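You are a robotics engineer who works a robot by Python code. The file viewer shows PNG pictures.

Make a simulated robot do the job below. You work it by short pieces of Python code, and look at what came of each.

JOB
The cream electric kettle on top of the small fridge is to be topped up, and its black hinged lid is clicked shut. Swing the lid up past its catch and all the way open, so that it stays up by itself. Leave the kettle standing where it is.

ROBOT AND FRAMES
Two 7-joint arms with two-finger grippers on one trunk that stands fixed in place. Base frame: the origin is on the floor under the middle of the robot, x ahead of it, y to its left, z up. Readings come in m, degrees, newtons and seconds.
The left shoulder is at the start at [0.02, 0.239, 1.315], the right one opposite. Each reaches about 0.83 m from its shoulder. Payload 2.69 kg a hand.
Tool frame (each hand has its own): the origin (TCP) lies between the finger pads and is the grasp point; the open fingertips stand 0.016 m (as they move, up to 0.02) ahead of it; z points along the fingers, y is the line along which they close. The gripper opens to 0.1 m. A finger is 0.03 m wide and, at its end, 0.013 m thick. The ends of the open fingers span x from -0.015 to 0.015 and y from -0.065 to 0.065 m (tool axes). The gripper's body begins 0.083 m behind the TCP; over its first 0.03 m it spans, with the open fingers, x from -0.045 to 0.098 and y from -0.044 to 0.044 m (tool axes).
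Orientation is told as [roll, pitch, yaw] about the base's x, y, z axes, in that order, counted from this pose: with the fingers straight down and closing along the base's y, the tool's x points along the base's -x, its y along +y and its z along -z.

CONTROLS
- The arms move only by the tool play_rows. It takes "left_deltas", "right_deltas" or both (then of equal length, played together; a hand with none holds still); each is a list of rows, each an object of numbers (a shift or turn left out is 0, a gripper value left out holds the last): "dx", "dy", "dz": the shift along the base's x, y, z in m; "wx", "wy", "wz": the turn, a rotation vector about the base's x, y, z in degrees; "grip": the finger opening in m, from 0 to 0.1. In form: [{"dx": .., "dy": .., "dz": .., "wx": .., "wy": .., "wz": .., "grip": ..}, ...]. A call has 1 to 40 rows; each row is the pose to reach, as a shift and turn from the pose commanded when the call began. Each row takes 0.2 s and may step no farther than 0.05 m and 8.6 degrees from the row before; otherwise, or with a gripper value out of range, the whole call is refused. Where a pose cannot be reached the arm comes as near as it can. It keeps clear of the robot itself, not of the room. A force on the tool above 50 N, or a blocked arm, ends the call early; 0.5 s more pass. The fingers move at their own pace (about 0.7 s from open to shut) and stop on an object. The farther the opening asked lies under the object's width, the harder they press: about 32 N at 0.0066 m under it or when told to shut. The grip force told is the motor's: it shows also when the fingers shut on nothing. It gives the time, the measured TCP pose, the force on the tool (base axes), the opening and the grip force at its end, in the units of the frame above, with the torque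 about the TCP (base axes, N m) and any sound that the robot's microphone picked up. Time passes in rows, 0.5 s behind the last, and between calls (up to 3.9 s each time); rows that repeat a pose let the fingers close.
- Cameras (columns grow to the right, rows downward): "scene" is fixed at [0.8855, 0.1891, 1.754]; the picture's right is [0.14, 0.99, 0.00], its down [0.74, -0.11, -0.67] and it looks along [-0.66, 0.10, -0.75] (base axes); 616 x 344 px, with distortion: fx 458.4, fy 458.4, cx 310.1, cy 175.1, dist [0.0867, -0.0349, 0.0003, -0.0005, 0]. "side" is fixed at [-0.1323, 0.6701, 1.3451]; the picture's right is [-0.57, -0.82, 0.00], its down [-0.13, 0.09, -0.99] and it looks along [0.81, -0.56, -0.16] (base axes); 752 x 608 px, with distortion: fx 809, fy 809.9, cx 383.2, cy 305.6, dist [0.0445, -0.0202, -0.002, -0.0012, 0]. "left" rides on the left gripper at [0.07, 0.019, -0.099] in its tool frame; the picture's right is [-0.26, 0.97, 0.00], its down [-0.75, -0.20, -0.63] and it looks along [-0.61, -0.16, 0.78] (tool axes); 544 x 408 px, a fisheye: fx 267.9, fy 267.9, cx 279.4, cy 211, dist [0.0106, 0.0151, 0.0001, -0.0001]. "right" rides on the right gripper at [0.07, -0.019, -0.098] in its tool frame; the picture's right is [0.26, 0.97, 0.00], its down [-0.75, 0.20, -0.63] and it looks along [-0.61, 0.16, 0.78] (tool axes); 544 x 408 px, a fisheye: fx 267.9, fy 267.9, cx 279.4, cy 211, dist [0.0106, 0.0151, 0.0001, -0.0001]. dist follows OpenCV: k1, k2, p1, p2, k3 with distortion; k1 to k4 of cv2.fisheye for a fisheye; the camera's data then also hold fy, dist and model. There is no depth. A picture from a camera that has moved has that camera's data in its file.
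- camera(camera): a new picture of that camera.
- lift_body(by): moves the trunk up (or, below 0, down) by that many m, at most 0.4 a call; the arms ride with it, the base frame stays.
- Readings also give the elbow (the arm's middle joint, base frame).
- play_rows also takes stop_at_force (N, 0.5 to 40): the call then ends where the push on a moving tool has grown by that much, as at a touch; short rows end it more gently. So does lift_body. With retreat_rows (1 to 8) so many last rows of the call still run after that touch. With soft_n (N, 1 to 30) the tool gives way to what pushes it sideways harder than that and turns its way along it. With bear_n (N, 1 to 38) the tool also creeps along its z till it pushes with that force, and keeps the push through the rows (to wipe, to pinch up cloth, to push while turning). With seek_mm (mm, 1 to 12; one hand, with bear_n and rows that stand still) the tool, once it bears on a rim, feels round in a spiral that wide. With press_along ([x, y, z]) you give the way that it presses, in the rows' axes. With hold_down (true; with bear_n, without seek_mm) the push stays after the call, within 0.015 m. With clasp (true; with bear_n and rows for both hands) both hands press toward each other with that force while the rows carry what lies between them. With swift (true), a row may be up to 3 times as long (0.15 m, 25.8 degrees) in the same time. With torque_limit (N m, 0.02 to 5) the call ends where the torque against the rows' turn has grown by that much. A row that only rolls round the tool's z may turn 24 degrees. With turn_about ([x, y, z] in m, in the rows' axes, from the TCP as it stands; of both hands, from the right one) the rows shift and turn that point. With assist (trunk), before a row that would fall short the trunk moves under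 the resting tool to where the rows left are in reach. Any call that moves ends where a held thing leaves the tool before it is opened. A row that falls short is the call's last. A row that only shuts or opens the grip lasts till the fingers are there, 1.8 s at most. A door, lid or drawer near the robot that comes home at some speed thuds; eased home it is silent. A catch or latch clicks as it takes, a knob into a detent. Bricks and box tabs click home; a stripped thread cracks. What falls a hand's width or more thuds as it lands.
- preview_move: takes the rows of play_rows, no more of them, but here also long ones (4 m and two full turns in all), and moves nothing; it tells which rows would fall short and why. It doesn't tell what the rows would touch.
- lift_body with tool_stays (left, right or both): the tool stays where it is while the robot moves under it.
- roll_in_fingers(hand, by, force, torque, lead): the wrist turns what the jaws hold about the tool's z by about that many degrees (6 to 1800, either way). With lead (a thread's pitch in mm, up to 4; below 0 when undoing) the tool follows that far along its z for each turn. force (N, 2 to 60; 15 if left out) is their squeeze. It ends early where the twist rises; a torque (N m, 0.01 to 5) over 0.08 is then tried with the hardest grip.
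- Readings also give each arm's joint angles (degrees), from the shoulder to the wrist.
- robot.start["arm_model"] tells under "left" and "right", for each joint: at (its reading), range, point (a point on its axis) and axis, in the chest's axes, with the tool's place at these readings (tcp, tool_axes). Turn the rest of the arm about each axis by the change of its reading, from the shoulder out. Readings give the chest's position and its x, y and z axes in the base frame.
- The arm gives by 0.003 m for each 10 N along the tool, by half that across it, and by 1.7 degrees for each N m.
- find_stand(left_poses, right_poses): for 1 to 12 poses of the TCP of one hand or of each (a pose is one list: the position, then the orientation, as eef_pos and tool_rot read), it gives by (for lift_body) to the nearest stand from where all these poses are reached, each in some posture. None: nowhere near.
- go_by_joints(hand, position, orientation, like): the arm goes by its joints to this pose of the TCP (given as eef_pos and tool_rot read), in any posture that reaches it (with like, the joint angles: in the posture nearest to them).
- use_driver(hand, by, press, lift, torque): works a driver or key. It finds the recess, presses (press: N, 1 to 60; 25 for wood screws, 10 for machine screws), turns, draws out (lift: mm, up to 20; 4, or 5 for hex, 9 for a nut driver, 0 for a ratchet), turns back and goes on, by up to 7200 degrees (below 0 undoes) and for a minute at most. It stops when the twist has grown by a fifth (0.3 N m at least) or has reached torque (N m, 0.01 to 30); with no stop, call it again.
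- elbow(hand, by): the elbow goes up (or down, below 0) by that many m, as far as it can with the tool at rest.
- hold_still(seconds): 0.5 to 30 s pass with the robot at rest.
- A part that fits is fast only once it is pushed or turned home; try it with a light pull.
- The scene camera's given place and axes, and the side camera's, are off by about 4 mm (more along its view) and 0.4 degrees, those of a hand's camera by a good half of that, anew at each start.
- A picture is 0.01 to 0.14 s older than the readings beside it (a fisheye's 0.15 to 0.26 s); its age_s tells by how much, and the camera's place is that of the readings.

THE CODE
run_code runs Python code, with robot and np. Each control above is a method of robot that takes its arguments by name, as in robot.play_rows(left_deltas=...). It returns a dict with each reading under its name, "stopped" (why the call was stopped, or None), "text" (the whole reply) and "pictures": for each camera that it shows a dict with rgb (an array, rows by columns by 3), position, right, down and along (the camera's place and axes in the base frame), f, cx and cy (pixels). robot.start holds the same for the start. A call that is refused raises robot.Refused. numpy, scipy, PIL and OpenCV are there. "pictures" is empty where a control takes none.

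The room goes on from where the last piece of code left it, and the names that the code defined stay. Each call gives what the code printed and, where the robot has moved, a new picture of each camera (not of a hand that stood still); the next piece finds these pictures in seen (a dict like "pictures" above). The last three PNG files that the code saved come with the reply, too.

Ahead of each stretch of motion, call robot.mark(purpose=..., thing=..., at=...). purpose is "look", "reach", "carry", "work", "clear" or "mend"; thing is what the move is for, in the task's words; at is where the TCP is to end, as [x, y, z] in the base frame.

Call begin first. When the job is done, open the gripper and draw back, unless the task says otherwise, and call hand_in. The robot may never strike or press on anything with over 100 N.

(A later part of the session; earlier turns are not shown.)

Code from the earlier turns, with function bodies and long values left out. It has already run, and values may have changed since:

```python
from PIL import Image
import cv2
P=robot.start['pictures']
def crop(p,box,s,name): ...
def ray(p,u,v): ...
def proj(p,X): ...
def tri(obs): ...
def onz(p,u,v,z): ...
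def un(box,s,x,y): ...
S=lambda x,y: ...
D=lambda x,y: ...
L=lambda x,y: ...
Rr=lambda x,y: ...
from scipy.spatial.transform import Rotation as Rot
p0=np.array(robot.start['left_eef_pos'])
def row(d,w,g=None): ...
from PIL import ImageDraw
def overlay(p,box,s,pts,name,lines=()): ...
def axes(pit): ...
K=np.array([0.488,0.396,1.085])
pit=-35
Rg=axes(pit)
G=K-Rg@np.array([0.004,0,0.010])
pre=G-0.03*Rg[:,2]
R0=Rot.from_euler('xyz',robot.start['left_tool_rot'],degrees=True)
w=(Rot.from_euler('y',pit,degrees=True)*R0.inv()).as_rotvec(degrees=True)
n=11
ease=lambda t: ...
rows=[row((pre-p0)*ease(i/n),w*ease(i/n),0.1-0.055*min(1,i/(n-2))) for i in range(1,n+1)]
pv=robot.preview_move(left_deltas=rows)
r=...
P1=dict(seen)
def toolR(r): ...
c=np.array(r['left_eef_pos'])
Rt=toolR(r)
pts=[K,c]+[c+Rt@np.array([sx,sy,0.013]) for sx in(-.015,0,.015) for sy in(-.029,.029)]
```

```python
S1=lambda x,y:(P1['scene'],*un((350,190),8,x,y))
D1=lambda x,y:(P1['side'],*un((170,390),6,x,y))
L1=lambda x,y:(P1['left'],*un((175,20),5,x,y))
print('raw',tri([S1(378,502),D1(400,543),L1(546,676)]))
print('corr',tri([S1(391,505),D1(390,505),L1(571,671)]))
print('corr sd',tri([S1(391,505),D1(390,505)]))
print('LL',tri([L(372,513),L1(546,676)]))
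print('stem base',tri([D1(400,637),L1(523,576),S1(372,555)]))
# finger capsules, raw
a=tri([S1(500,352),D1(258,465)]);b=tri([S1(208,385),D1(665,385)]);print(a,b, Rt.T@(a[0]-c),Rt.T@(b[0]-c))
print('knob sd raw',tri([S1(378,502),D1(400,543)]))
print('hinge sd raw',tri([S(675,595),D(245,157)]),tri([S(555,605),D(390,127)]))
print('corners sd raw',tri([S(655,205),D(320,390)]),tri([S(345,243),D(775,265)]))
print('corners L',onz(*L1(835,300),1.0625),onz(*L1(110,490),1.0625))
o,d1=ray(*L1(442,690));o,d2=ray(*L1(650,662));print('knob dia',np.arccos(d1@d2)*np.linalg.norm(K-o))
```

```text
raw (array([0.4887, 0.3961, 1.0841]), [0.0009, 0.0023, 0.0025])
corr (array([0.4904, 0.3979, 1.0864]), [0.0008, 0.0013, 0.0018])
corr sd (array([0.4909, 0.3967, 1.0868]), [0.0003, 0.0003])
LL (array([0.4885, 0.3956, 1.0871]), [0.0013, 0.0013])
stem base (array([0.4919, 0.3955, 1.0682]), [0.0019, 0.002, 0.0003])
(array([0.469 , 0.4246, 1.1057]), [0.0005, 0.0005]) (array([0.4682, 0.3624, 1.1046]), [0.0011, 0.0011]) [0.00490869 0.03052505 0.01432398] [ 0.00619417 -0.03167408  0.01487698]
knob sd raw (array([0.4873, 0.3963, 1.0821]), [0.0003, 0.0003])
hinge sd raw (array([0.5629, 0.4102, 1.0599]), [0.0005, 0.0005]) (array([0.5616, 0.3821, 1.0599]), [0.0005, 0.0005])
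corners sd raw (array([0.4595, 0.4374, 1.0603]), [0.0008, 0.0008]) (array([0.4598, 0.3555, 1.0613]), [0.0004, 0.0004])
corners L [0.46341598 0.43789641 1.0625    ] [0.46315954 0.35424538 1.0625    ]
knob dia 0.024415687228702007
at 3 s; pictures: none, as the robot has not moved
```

```python
K=np.array([0.4900,0.3970,1.0865]); G=K-Rg@np.array([0.004,0,0.0095])
n=5
rows=[row((G-c)*i/n,[0,0,0],0.045-0.007*i/n) for i in range(1,n+1)]
robot.mark(purpose='reach',thing="knob of the kettle's black lid",at=G.tolist())
r=robot.play_rows(left_deltas=rows,stop_at_force=4); print(r['text'],G)
```

```text
time: 5.3
left_eef_pos: [0.4868, 0.3991, 1.0973]
left_tool_rot: [-0.4, -34.6, -0.1]
left_contact_force: [0.3, 0.2, -0.2]
left_moment: [0.0, 0.0, 0.01]
left_gripper_width: 0.0392
left_grip_force: 0.1
left_joint angles: [148.0, 35.2, -9.8, 118.7, 16.5, 10.7, -52.4]
left_elbow: [0.1826, 0.429, 1.5223]
right_eef_pos: [0.4267, 0.056, 1.2813]
right_tool_rot: [-0.1, 0.1, 0.1]
right_contact_force: [0.4, -0.5, -0.4]
right_moment: [0.03, 0.0, 0.0]
right_gripper_width: 0.1
right_grip_force: 0.0
right_joint angles: [127.5, 1.1, 73.5, 79.5, 129.0, 84.1, -109.3]
right_elbow: [0.2835, -0.2177, 1.5036]
left joints allow a turn about the tool's z of: [240.0, -300.0]
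trunk travel left (down, up): [-0.541, 0.149]
chest position: [0.0222, 0.0002, 1.3141]
chest axes: [[0.9998, 0.0, -0.0174], [0.0, 1.0, -0.0001], [0.0174, 0.0001, 0.9998]] [0.48782763 0.397      1.09657625]
at 5 s; pictures: scene, left, side
```

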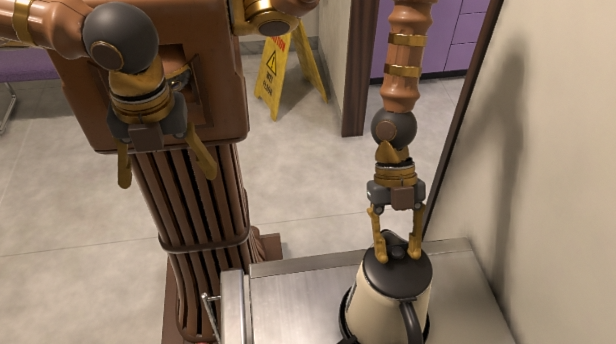

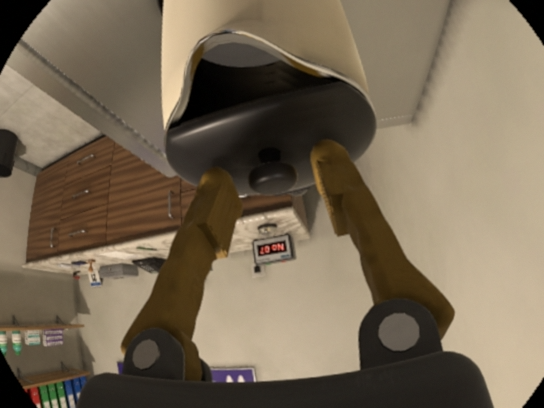

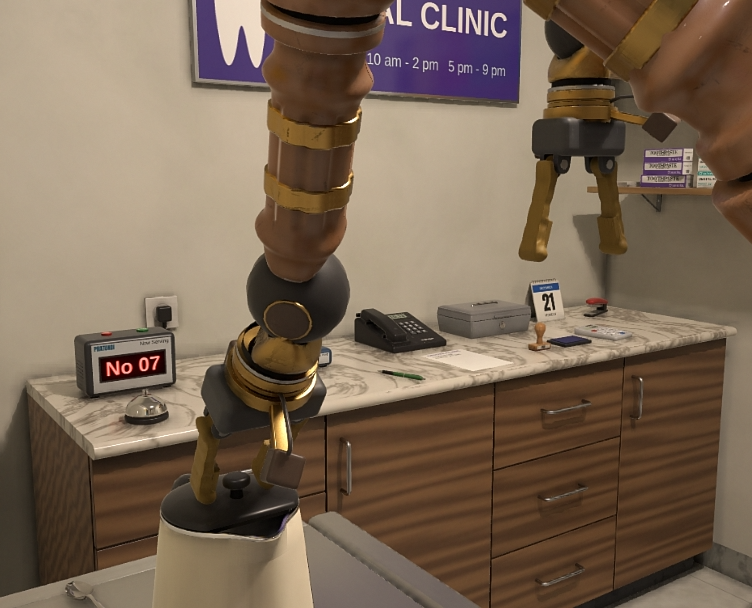

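```python
P2=dict(seen); r2=r
crop(P2['left'],(175,60,385,280),5,'a.png')
crop(P2['side'],(150,420,320,560),6,'b.png')
crop(P2['scene'],(350,200,450,320),8,'c.png')
```

```text
at 5 s; pictures: a.png, b.png, c.png
```

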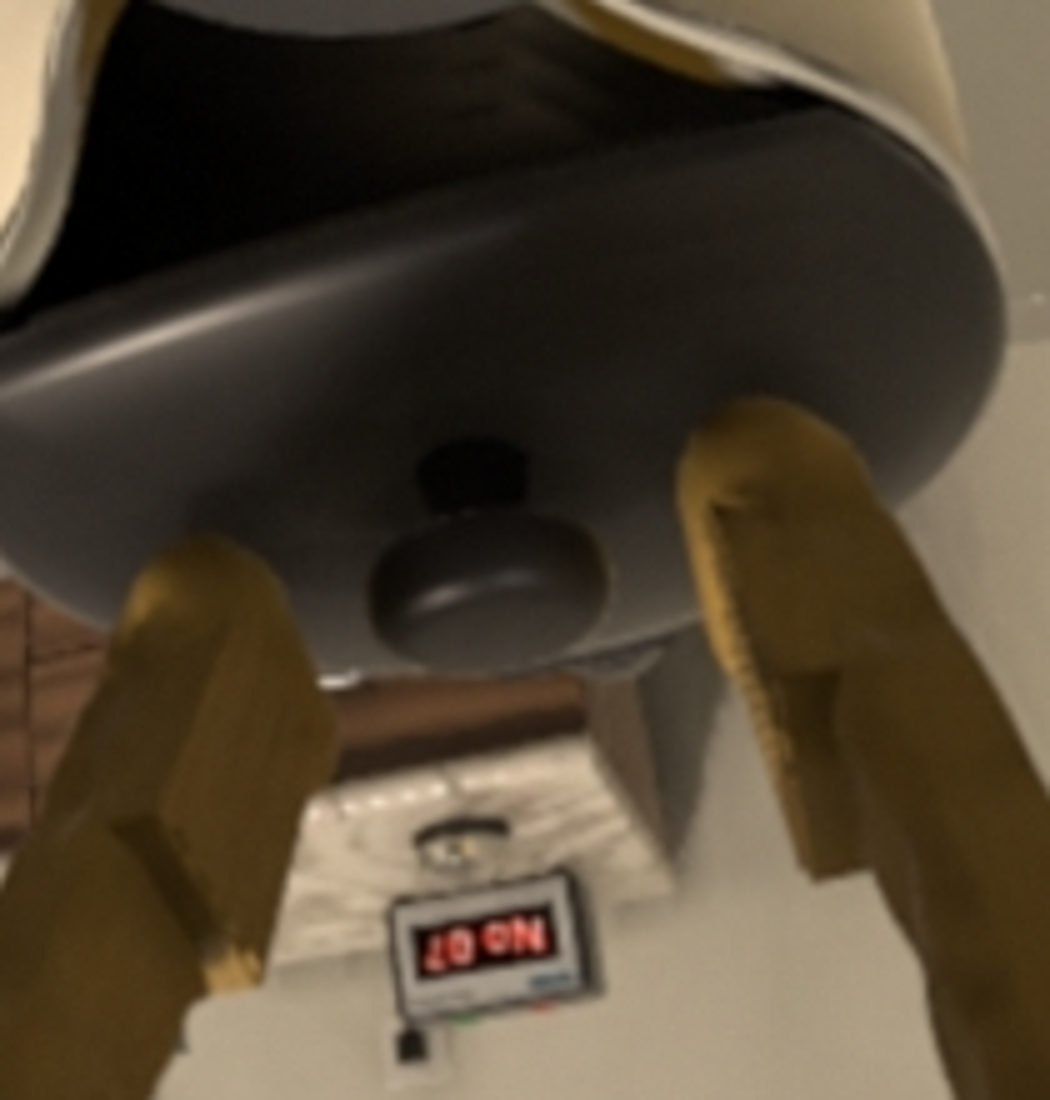

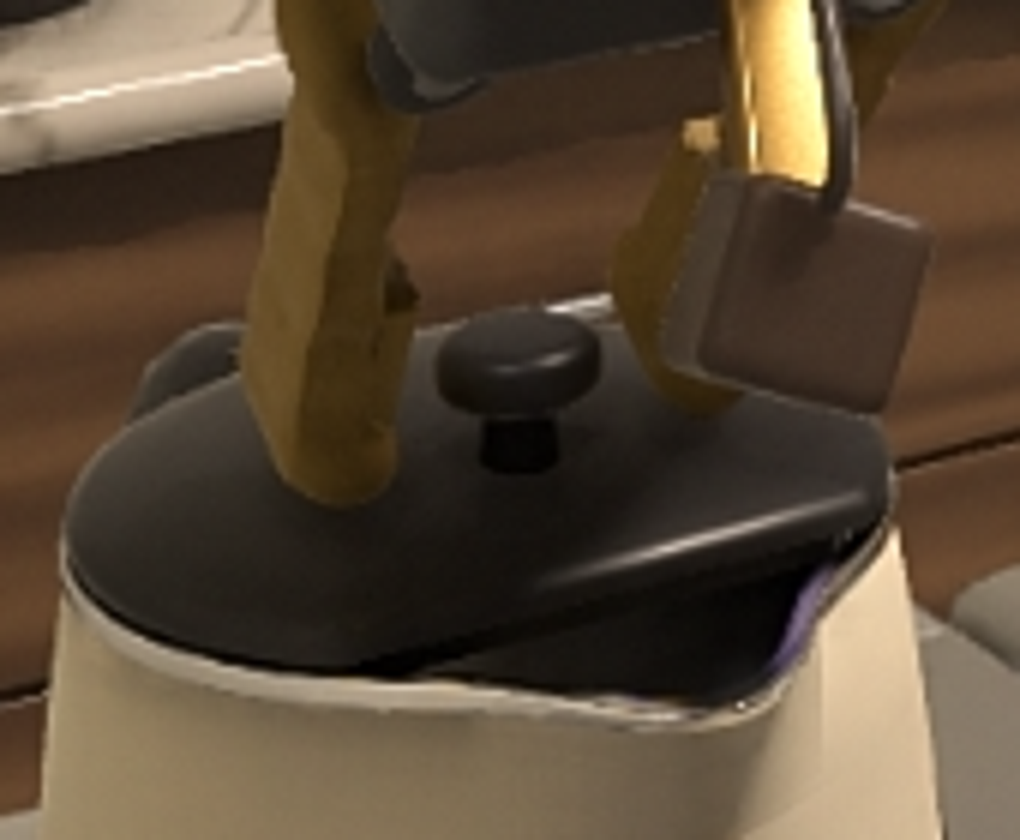

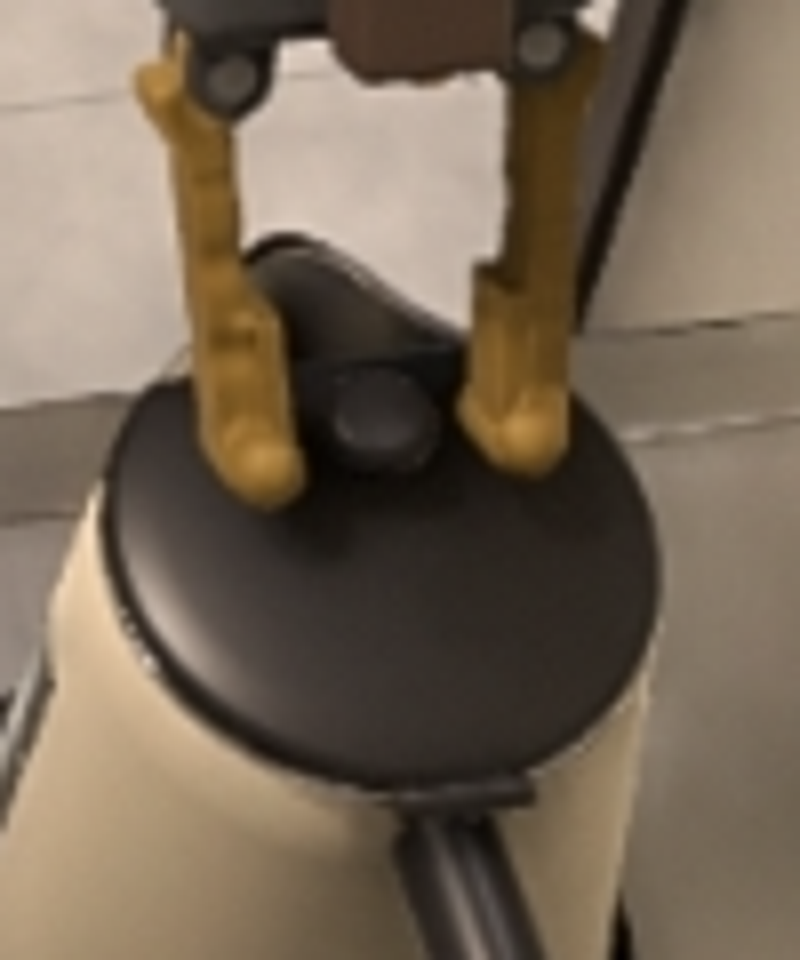

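```python
rows=[row([0,0,0],[0,0,0],0.020)]*2
r=robot.play_rows(left_deltas=rows); print(r['text'])
```

```text
time: 6.0
left_eef_pos: [0.4873, 0.3988, 1.0973]
left_tool_rot: [0.0, -35.2, -0.3]
left_contact_force: [0.6, -0.1, 0.7]
left_mean force: [0.07, -0.24, 0.02]
left_moment: [0.06, 0.02, -0.13]
left_gripper_width: 0.0228
left_grip_force: 11.6
left_joint angles: [147.9, 35.5, -9.5, 119.0, 16.2, 11.8, -52.5]
left_elbow: [0.1818, 0.4283, 1.5209]
right_eef_pos: [0.4267, 0.0559, 1.2812]
right_tool_rot: [-0.1, 0.1, 0.1]
right_contact_force: [0.6, -0.8, -0.8]
right_mean force: [0.09, 0.09, 0.3]
right_moment: [0.0, 0.01, -0.03]
right_gripper_width: 0.1
right_grip_force: 0.1
right_joint angles: [127.5, 1.1, 73.5, 79.5, 129.0, 84.1, -109.3]
right_elbow: [0.2835, -0.2177, 1.5036]
left joints allow a turn about the tool's z of: [240.0, -300.0]
trunk travel left (down, up): [-0.541, 0.149]
chest position: [0.0222, 0.0001, 1.3141]
chest axes: [[0.9998, 0.0, -0.0174], [0.0, 1.0, 0.0], [0.0174, 0.0, 0.9998]]
at 6 s; pictures: scene, left, side
```

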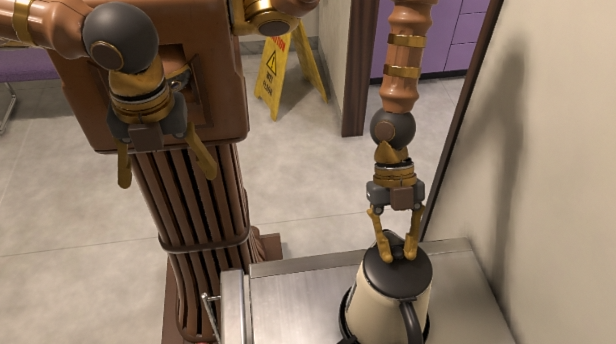

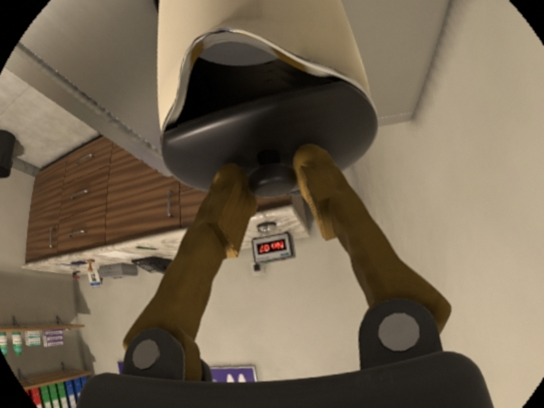

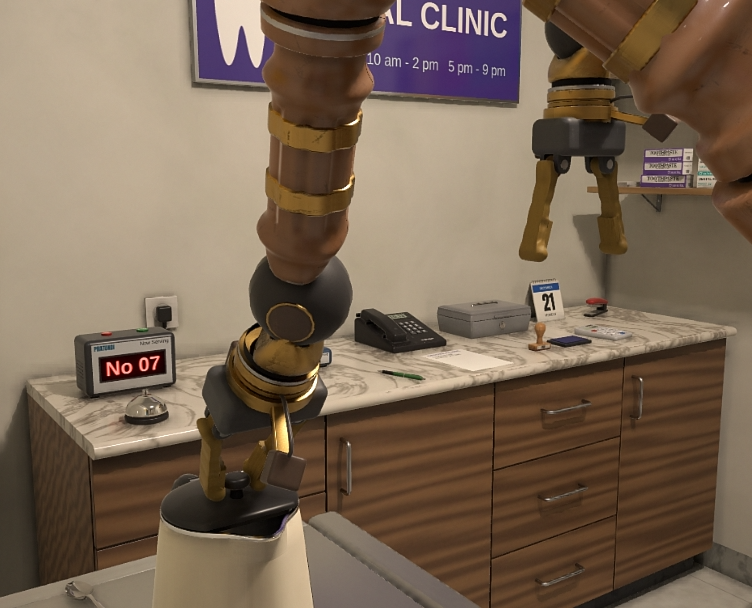

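```python
P3=dict(seen)
H=K+np.array([0.075,0,-0.0235]); kk=np.array([0.004,0,0.0095])
def pose(th,pit):
    kn=H+Rot.from_euler('y',th,degrees=True).apply(K-H)
    return kn-axes(pit)@kk
cur=[pose(0,-35),-35.]
def arc(seq,**kw):
    rows=[row(pose(t,p)-cur[0],[0,p-cur[1],0]) for t,p in seq]
    r=robot.play_rows(left_deltas=rows,**kw)
    if not r['stopped']: cur[0]=pose(*seq[-1]);cur[1]=seq[-1][1]
    print('\n'.join(l for l in r['text'].split('\n') if not l.startswith(('right','chest','trunk'))),'\nstopped',r['stopped'],cur)
    return r
seq=[(t,-35+0.6*t) for t in (2,4.5,7.5,11,15)]
robot.mark(purpose='work',thing="kettle's black hinged lid",at=pose(*seq[-1]).tolist())
r=arc(seq,stop_at_force=14)
```

```text
time: 7.7
left_eef_pos: [0.4967, 0.3991, 1.1153]
left_tool_rot: [-0.4, -25.9, -0.1]
left_contact_force: [-1.4, 0.3, -0.3]
left_moment: [-0.01, -0.01, 0.03]
left_gripper_width: 0.0228
left_grip_force: 11.4
left_joint angles: [146.3, 21.5, -14.1, 111.3, 22.2, -6.7, -47.6]
left_elbow: [0.2103, 0.3616, 1.5466]
left joints allow a turn about the tool's z of: [210.0, -260.0] 
stopped None [array([0.49806846, 0.397     , 1.11540271]), -26.0]
at 8 s; pictures: scene, left, side
```

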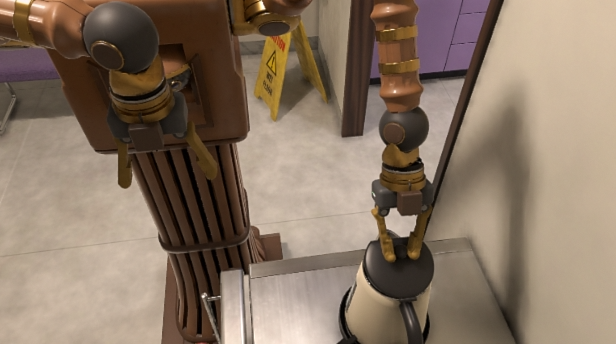

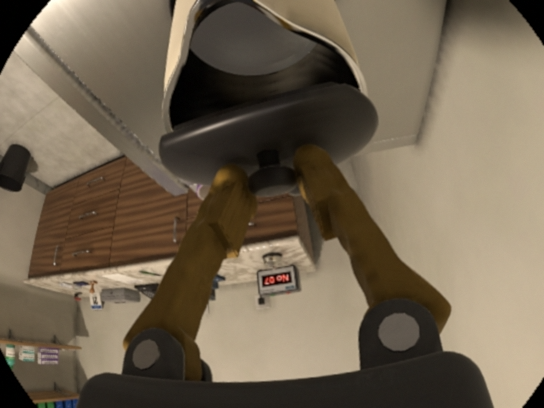

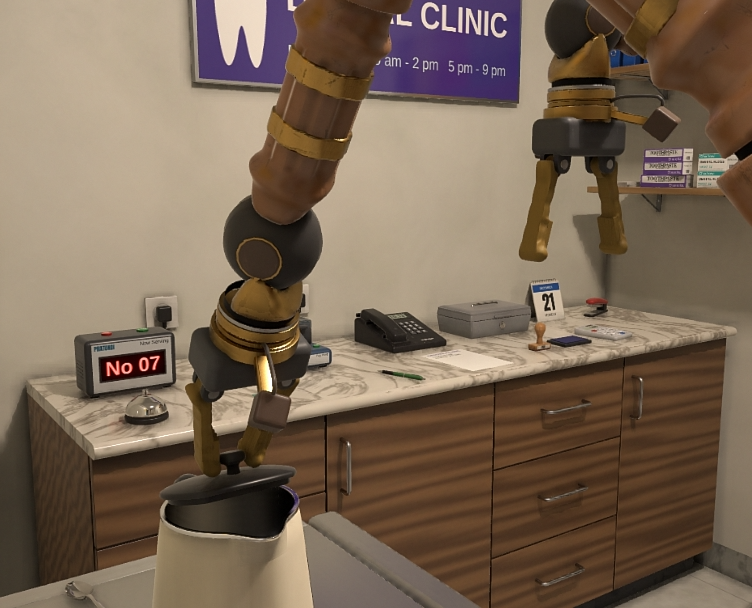

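```python
seq=[(t,np.interp(t,[15,40,55,70],[-26,-12,-5,-1])) for t in (19,24,30,36,42,48,54,60,65,70)]
robot.mark(purpose='work',thing="kettle's black hinged lid",at=pose(*seq[-1]).tolist())
r=arc(seq,stop_at_force=8)
```

```text
time: 11.5
left_eef_pos: [0.5645, 0.399, 1.1513]
left_tool_rot: [-0.3, -0.8, -0.1]
left_contact_force: [-0.2, -1.1, -3.3]
left_moment: [-0.01, 0.02, 0.06]
left_gripper_width: 0.0228
left_grip_force: 10.8
left_joint angles: [126.8, 4.4, -25.1, 69.2, 21.2, -59.7, -29.6]
left_elbow: [0.2943, 0.2741, 1.4849]
left joints allow a turn about the tool's z of: [170.0, -220.0] 
stopped None [array([0.56526486, 0.397     , 1.15108278]), np.float64(-1.0)]
at 11 s; pictures: scene, left, side
```

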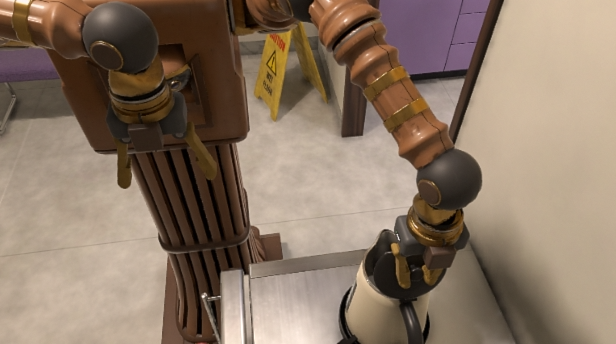

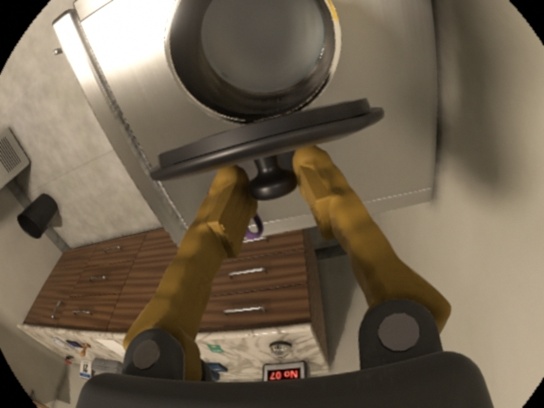

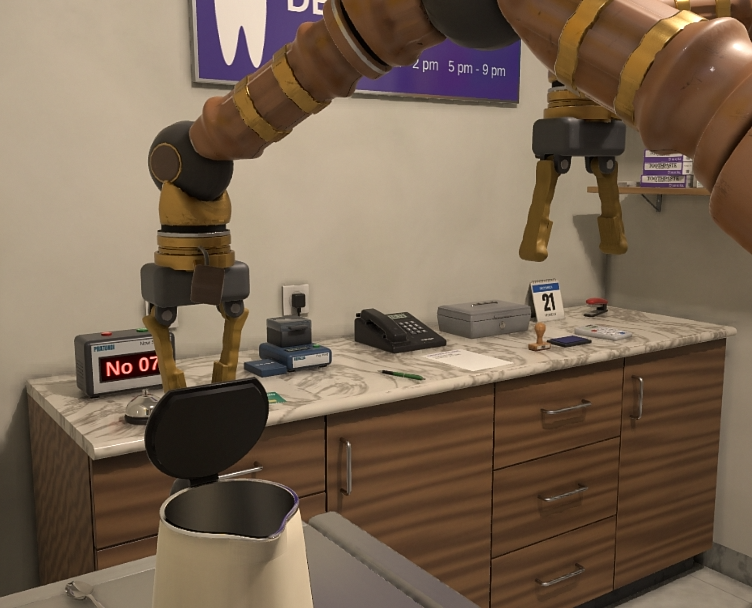

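```python
P4=dict(seen)
crop(P4['left'],(135,60,425,320),4,'a.png')
crop(P4['side'],(90,350,320,560),5,'b.png')
crop(P4['scene'],(330,200,470,344),7,'c.png')
```

```text
at 11 s; pictures: a.png, b.png, c.png
```

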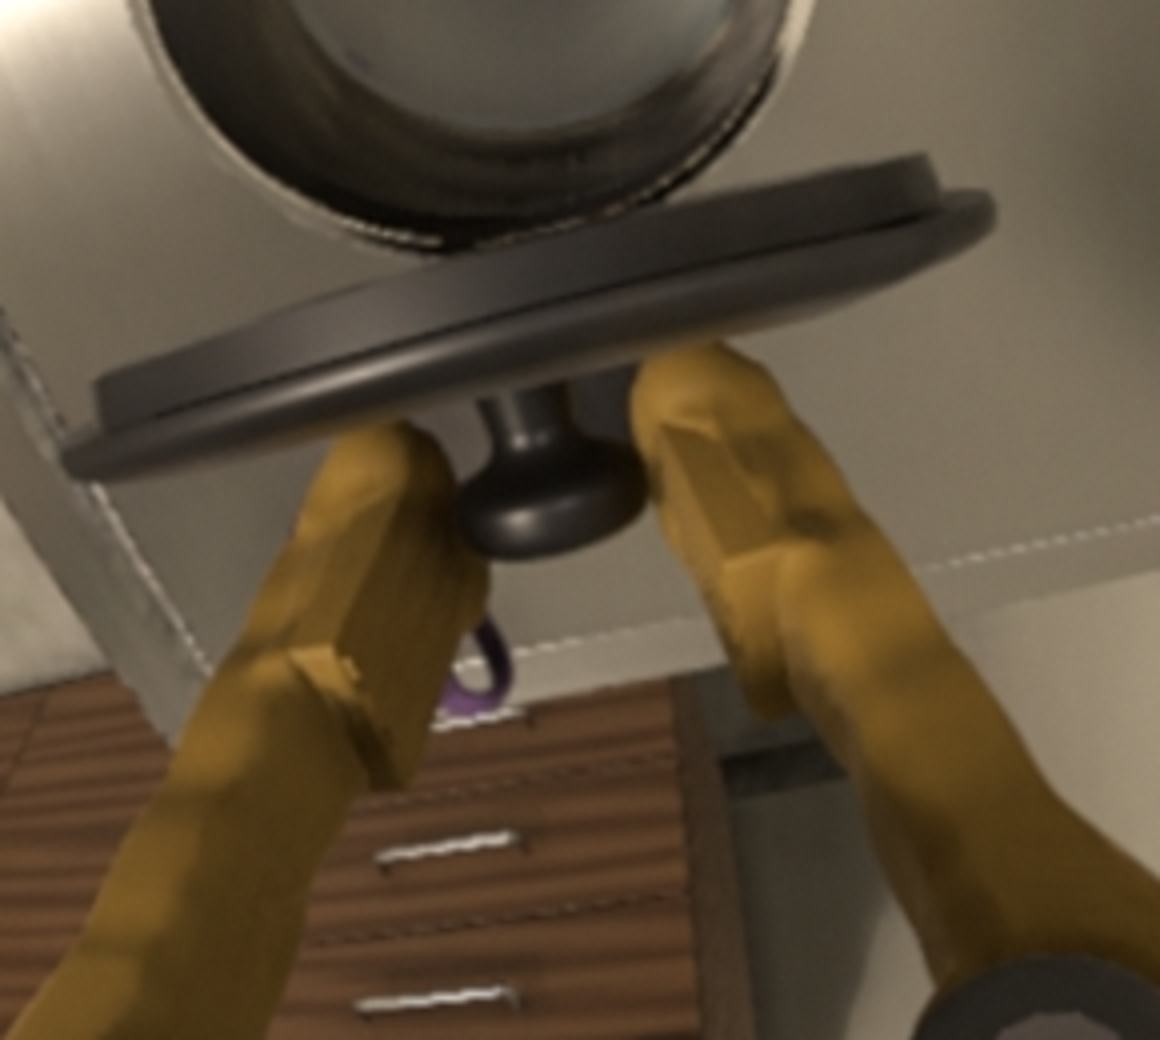

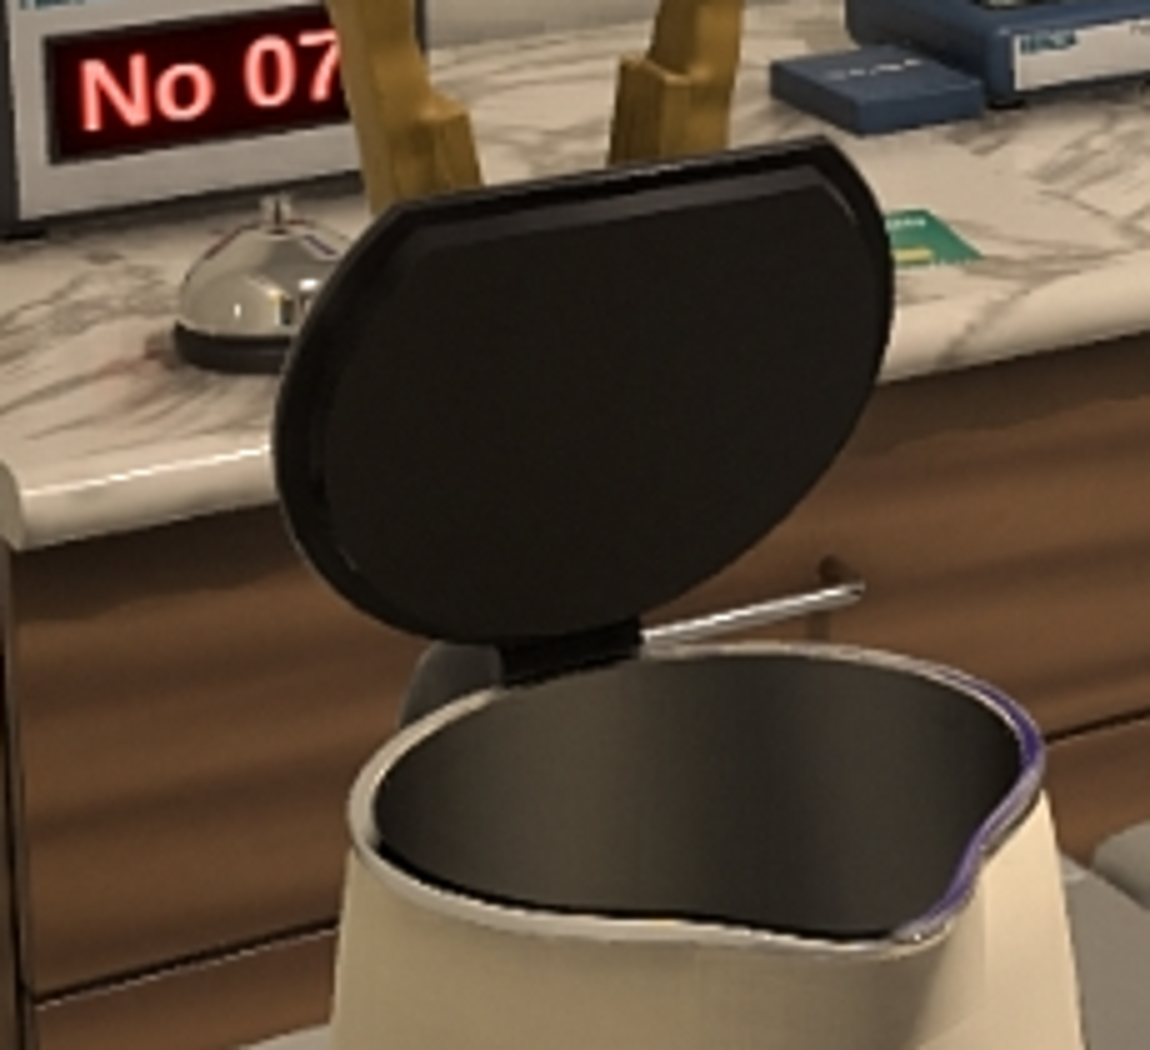

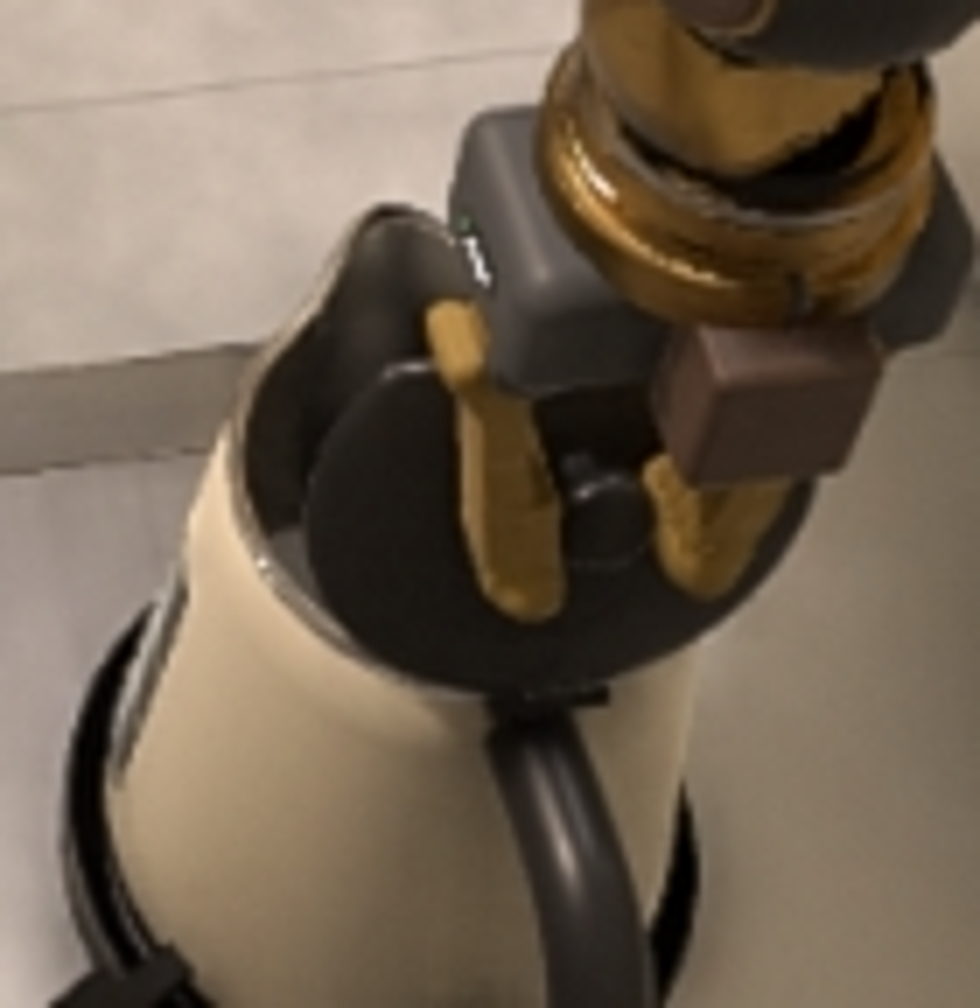

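```python
H0=H.copy();K0=K.copy()
H=H0+[0,0,-0.0008];K=K0+[0,0,-0.0008]
ths=[72.5,75,77.5,80,82,84,86,88]+list(np.arange(89.5,111,1.5))
seq=[(t,-1.0) for t in ths]
print(robot.preview_move(left_deltas=[row(pose(t,p)-cur[0],[0,p-cur[1],0]) for t,p in seq])['text'])
robot.mark(purpose='work',thing="kettle's black hinged lid",at=pose(*seq[-1]).tolist())
r=arc(seq,stop_at_force=2.5)
```

```text
every row is in reach
time: 13.3
left_eef_pos: [0.5787, 0.3985, 1.1506]
left_tool_rot: [-0.3, -0.8, 0.0]
left_contact_force: [-1.3, -2.3, 0.8]
left_moment: [0.04, 0.01, 0.09]
left_gripper_width: 0.0228
left_grip_force: 10.4
left_joint angles: [124.2, 5.1, -24.9, 63.7, 20.9, -62.3, -28.1]
left_elbow: [0.3014, 0.2799, 1.4738]
left joints allow a turn about the tool's z of: [170.0, -210.0]
stopped in row 7 (left hand): the force on the tool changed by as much as was asked; the commanded pose now lies on the row's line, as far along as the tool got 
stopped stopped in row 7 (left hand): the force on the tool changed by as much as was asked; the commanded pose now lies on the row's line, as far along as the tool got [array([0.56526486, 0.397     , 1.15108278]), np.float64(-1.0)]
at 13 s; pictures: scene, left, side
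```

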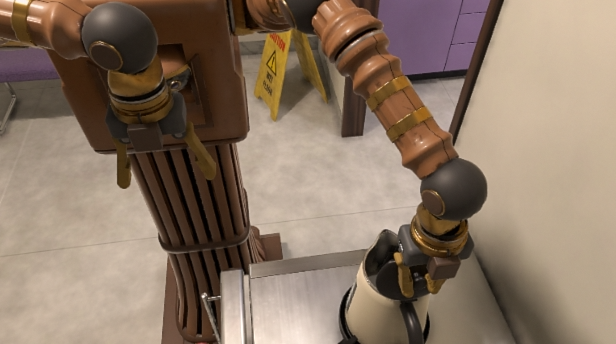

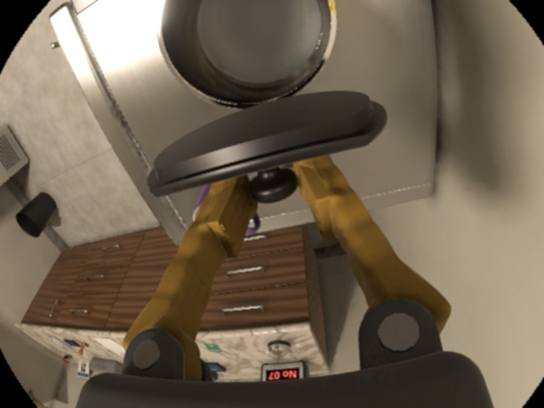

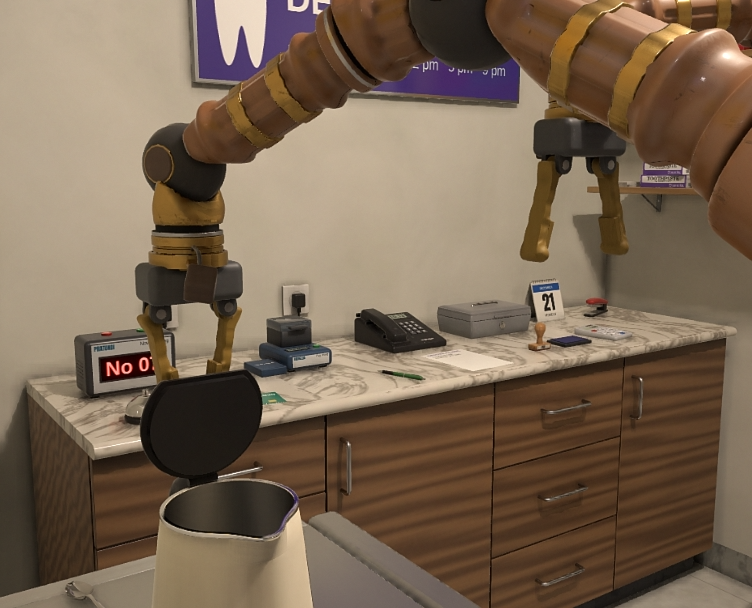

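```python
P5=dict(seen); r5=r
def shift(a,b,box):
    A=cv2.cvtColor(a['rgb'],cv2.COLOR_RGB2GRAY).astype(np.float32);B=cv2.cvtColor(b['rgb'],cv2.COLOR_RGB2GRAY).astype(np.float32)
    x0,y0,x1,y1=box
    W=np.array([[1,0,x0],[0,1,y0]],np.float32)
    cc,W=cv2.findTransformECC(A[y0:y1,x0:x1],B,W,cv2.MOTION_TRANSLATION,(3,100,1e-5),None,1)
    return (W[:,2]-[x0,y0]).round(2),round(cc,3)
def kettle(Q):
    print('L',shift(P['side'],Q['side'],(145,530,175,600)),'R',shift(P['side'],Q['side'],(290,530,320,600)),'spout',shift(P['side'],Q['side'],(255,530,300,560)),'scene',shift(P['scene'],Q['scene'],(368,224,400,244)))
kettle(P4);kettle(P5)
def lidang(Q,uvL,uvR):
    out=[]
    for uv,y in((uvL,0.4374),(uvR,0.3555)):
        o,d=ray(Q['side'],*uv);X=o+d*(y-o[1])/d[1];v=X-[0.5623,y,1.0585]
        out.append((round(np.degrees(np.arctan2(v[2],-v[0])),1),round(np.hypot(v[0],v[2]),4)))
    return out
print(lidang(P4,un((90,350),5,403,203),un((90,350),5,825,137)))
crop(P5['side'],(90,350,320,560),5,'b.png')
crop(P5['left'],(135,60,425,320),4,'a.png')
print([ (t,pose(t,-1).round(4)) for t in (80,82,84)])
```

```text
L (array([-0.29,  0.09]), 0.982) R (array([-0.08,  1.67]), 0.997) spout (array([-0.95,  1.12]), 0.955) scene (array([-0.76,  0.41]), 0.838)
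L (array([-0.44,  0.13]), 0.979) R (array([-0.02,  3.27]), 0.997) spout (array([-0.53,  0.26]), 0.97) scene (array([-0.25,  0.17]), 0.963)
[(np.float64(70.5), np.float64(0.1072)), (np.float64(73.4), np.float64(0.1036))]
[(80, array([0.579 , 0.397 , 1.1497])), (82, array([0.5817, 0.397 , 1.1493])), (84, array([0.5844, 0.397 , 1.1488]))]
at 13 s; pictures: b.png, a.png
```

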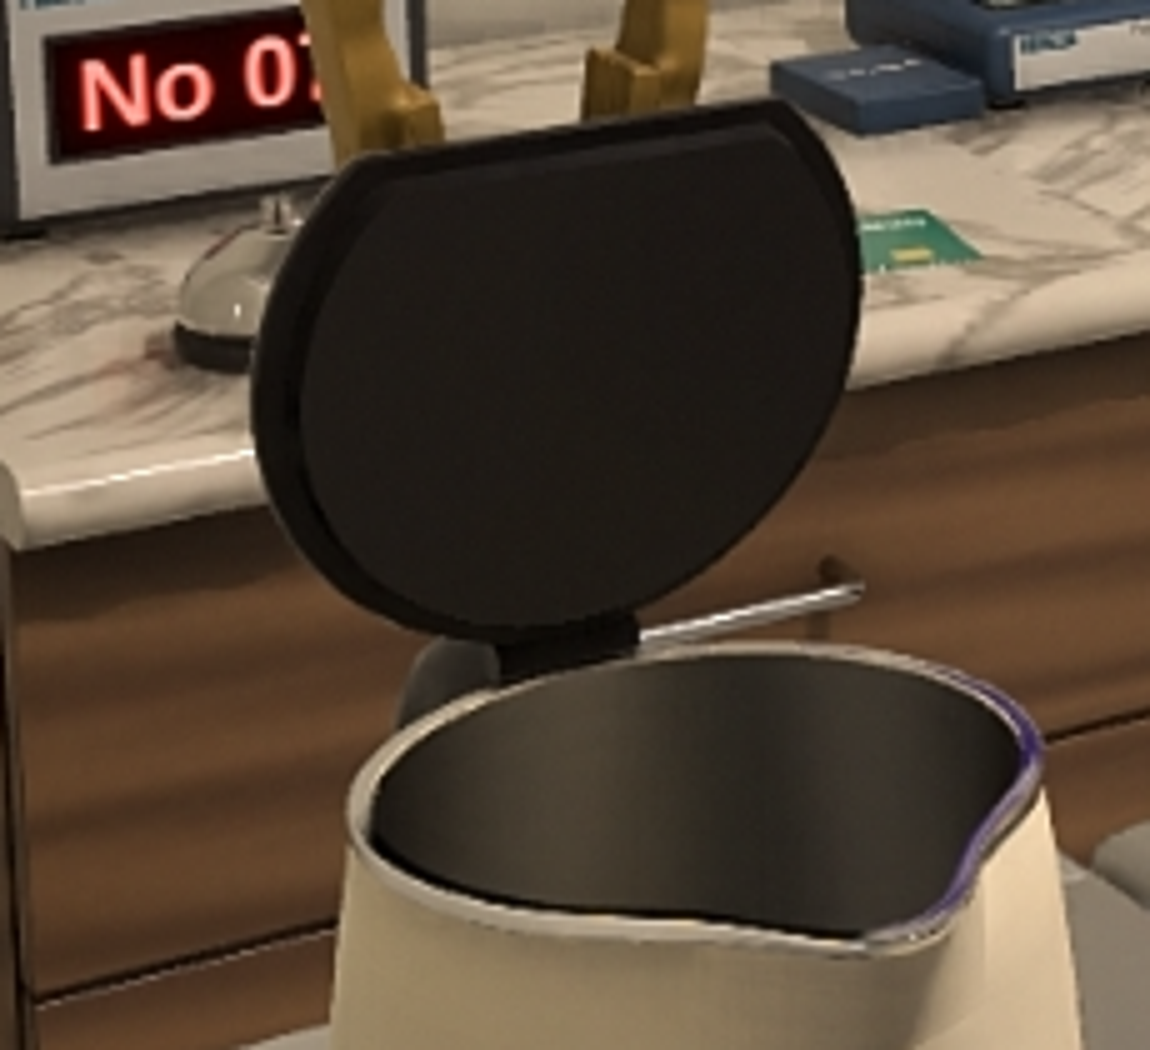

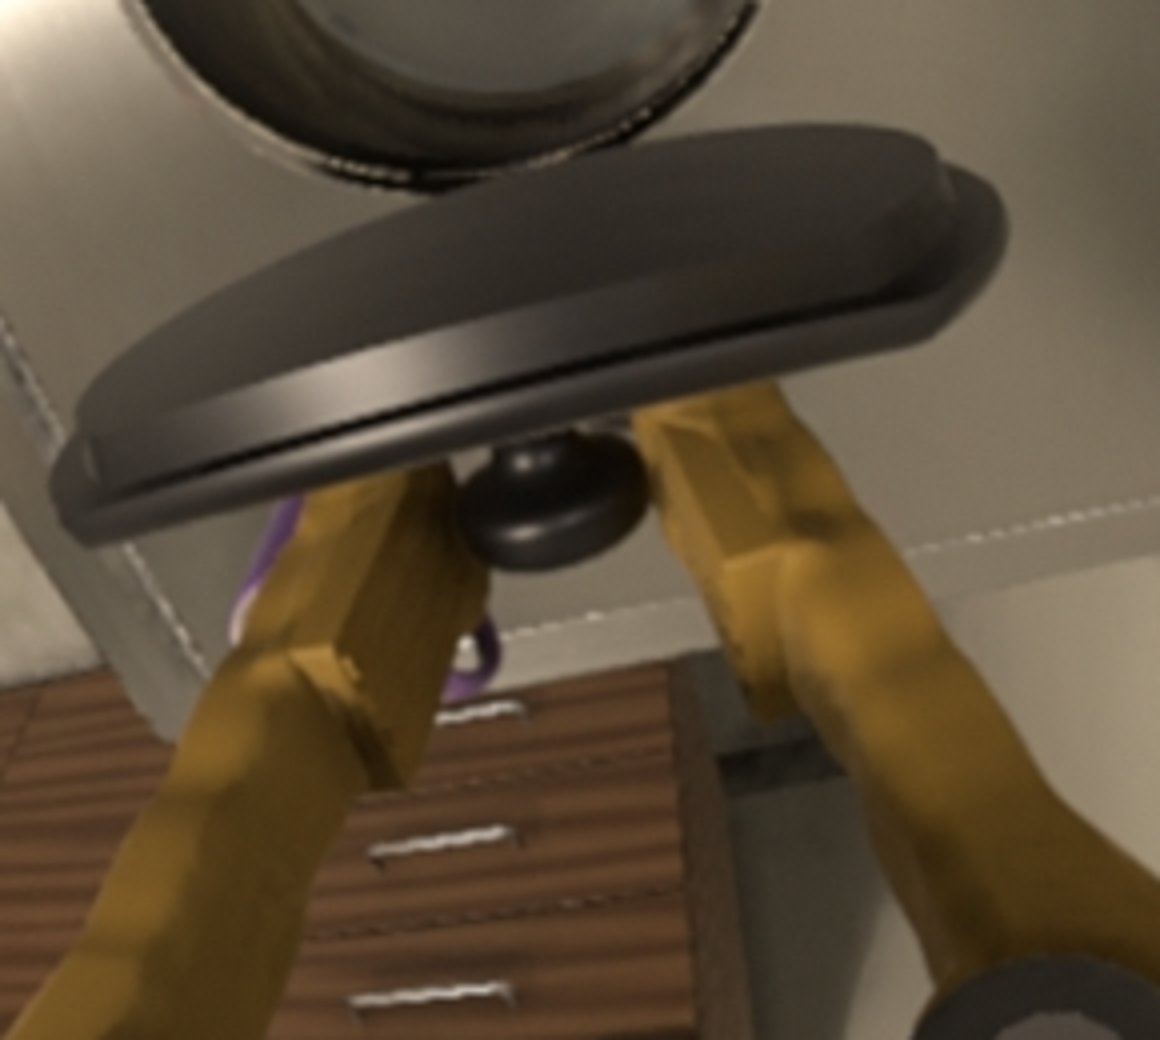

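```python
cur[0]=pose(80.5,-1)
H=H+[0,-0.0006,0.0002];K=K+[0,-0.0006,0.0002]
ths=[82,84,86,88]+list(np.arange(89.5,111,1.5))
seq=[(t,-1.0) for t in ths]
robot.mark(purpose='work',thing="kettle's black hinged lid",at=pose(*seq[-1]).tolist())
r=arc(seq,stop_at_force=3.5)
```

```text
time: 14.8
left_eef_pos: [0.5834, 0.3998, 1.1503]
left_tool_rot: [-0.2, -0.7, -0.1]
left_contact_force: [-3.6, 0.7, 1.6]
left_moment: [-0.01, 0.0, 0.02]
left_gripper_width: 0.0228
left_grip_force: 10.4
left_joint angles: [123.0, 5.4, -24.7, 61.2, 20.8, -63.5, -27.6]
left_elbow: [0.3002, 0.2808, 1.4643]
left joints allow a turn about the tool's z of: [170.0, -210.0]
stopped in row 5 (left hand): the force on the tool changed by as much as was asked; the commanded pose now lies on the row's line, as far along as the tool got 
stopped stopped in row 5 (left hand): the force on the tool changed by as much as was asked; the commanded pose now lies on the row's line, as far along as the tool got [array([0.57963273, 0.397     , 1.1496184 ]), np.float64(-1.0)]
at 15 s; pictures: scene, left, side
```

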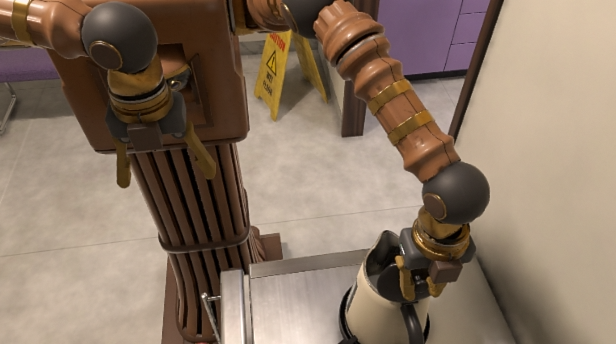

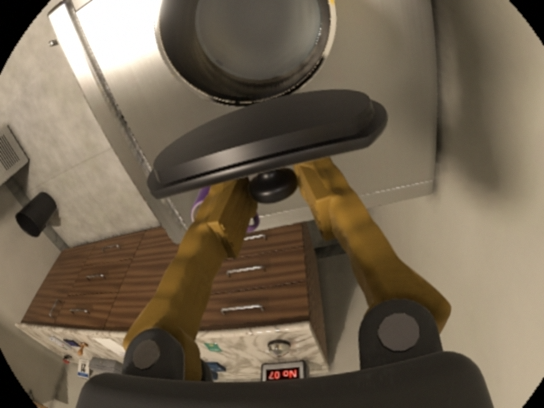

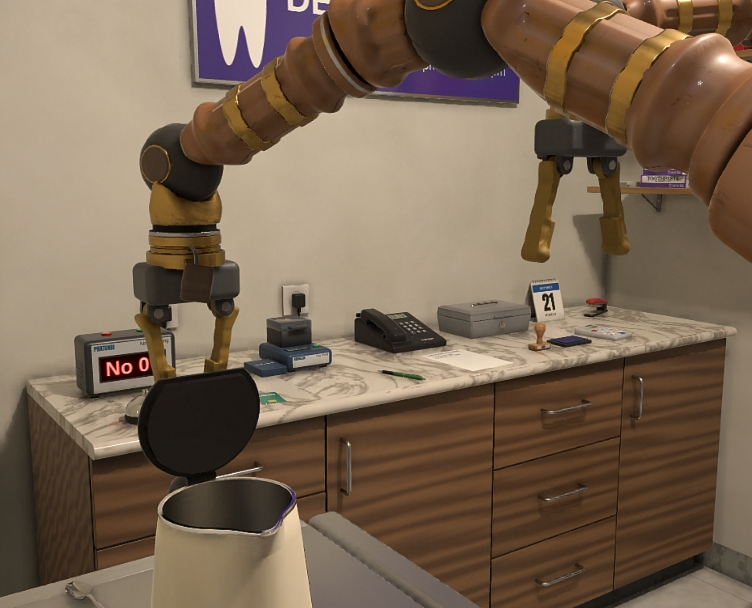

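```python
P6=dict(seen); r6=r
kettle(P6)
crop(P6['side'],(90,350,320,560),5,'b.png')
crop(P6['left'],(125,40,435,320),4,'a.png')
```

```text
L (array([-2.5 ,  0.63]), 0.971) R (array([-1.9 , -1.53]), 0.984) spout (array([-3.17, -4.85]), 0.957) scene (array([0.84, 0.94]), 0.981)
at 15 s; pictures: b.png, a.png
```

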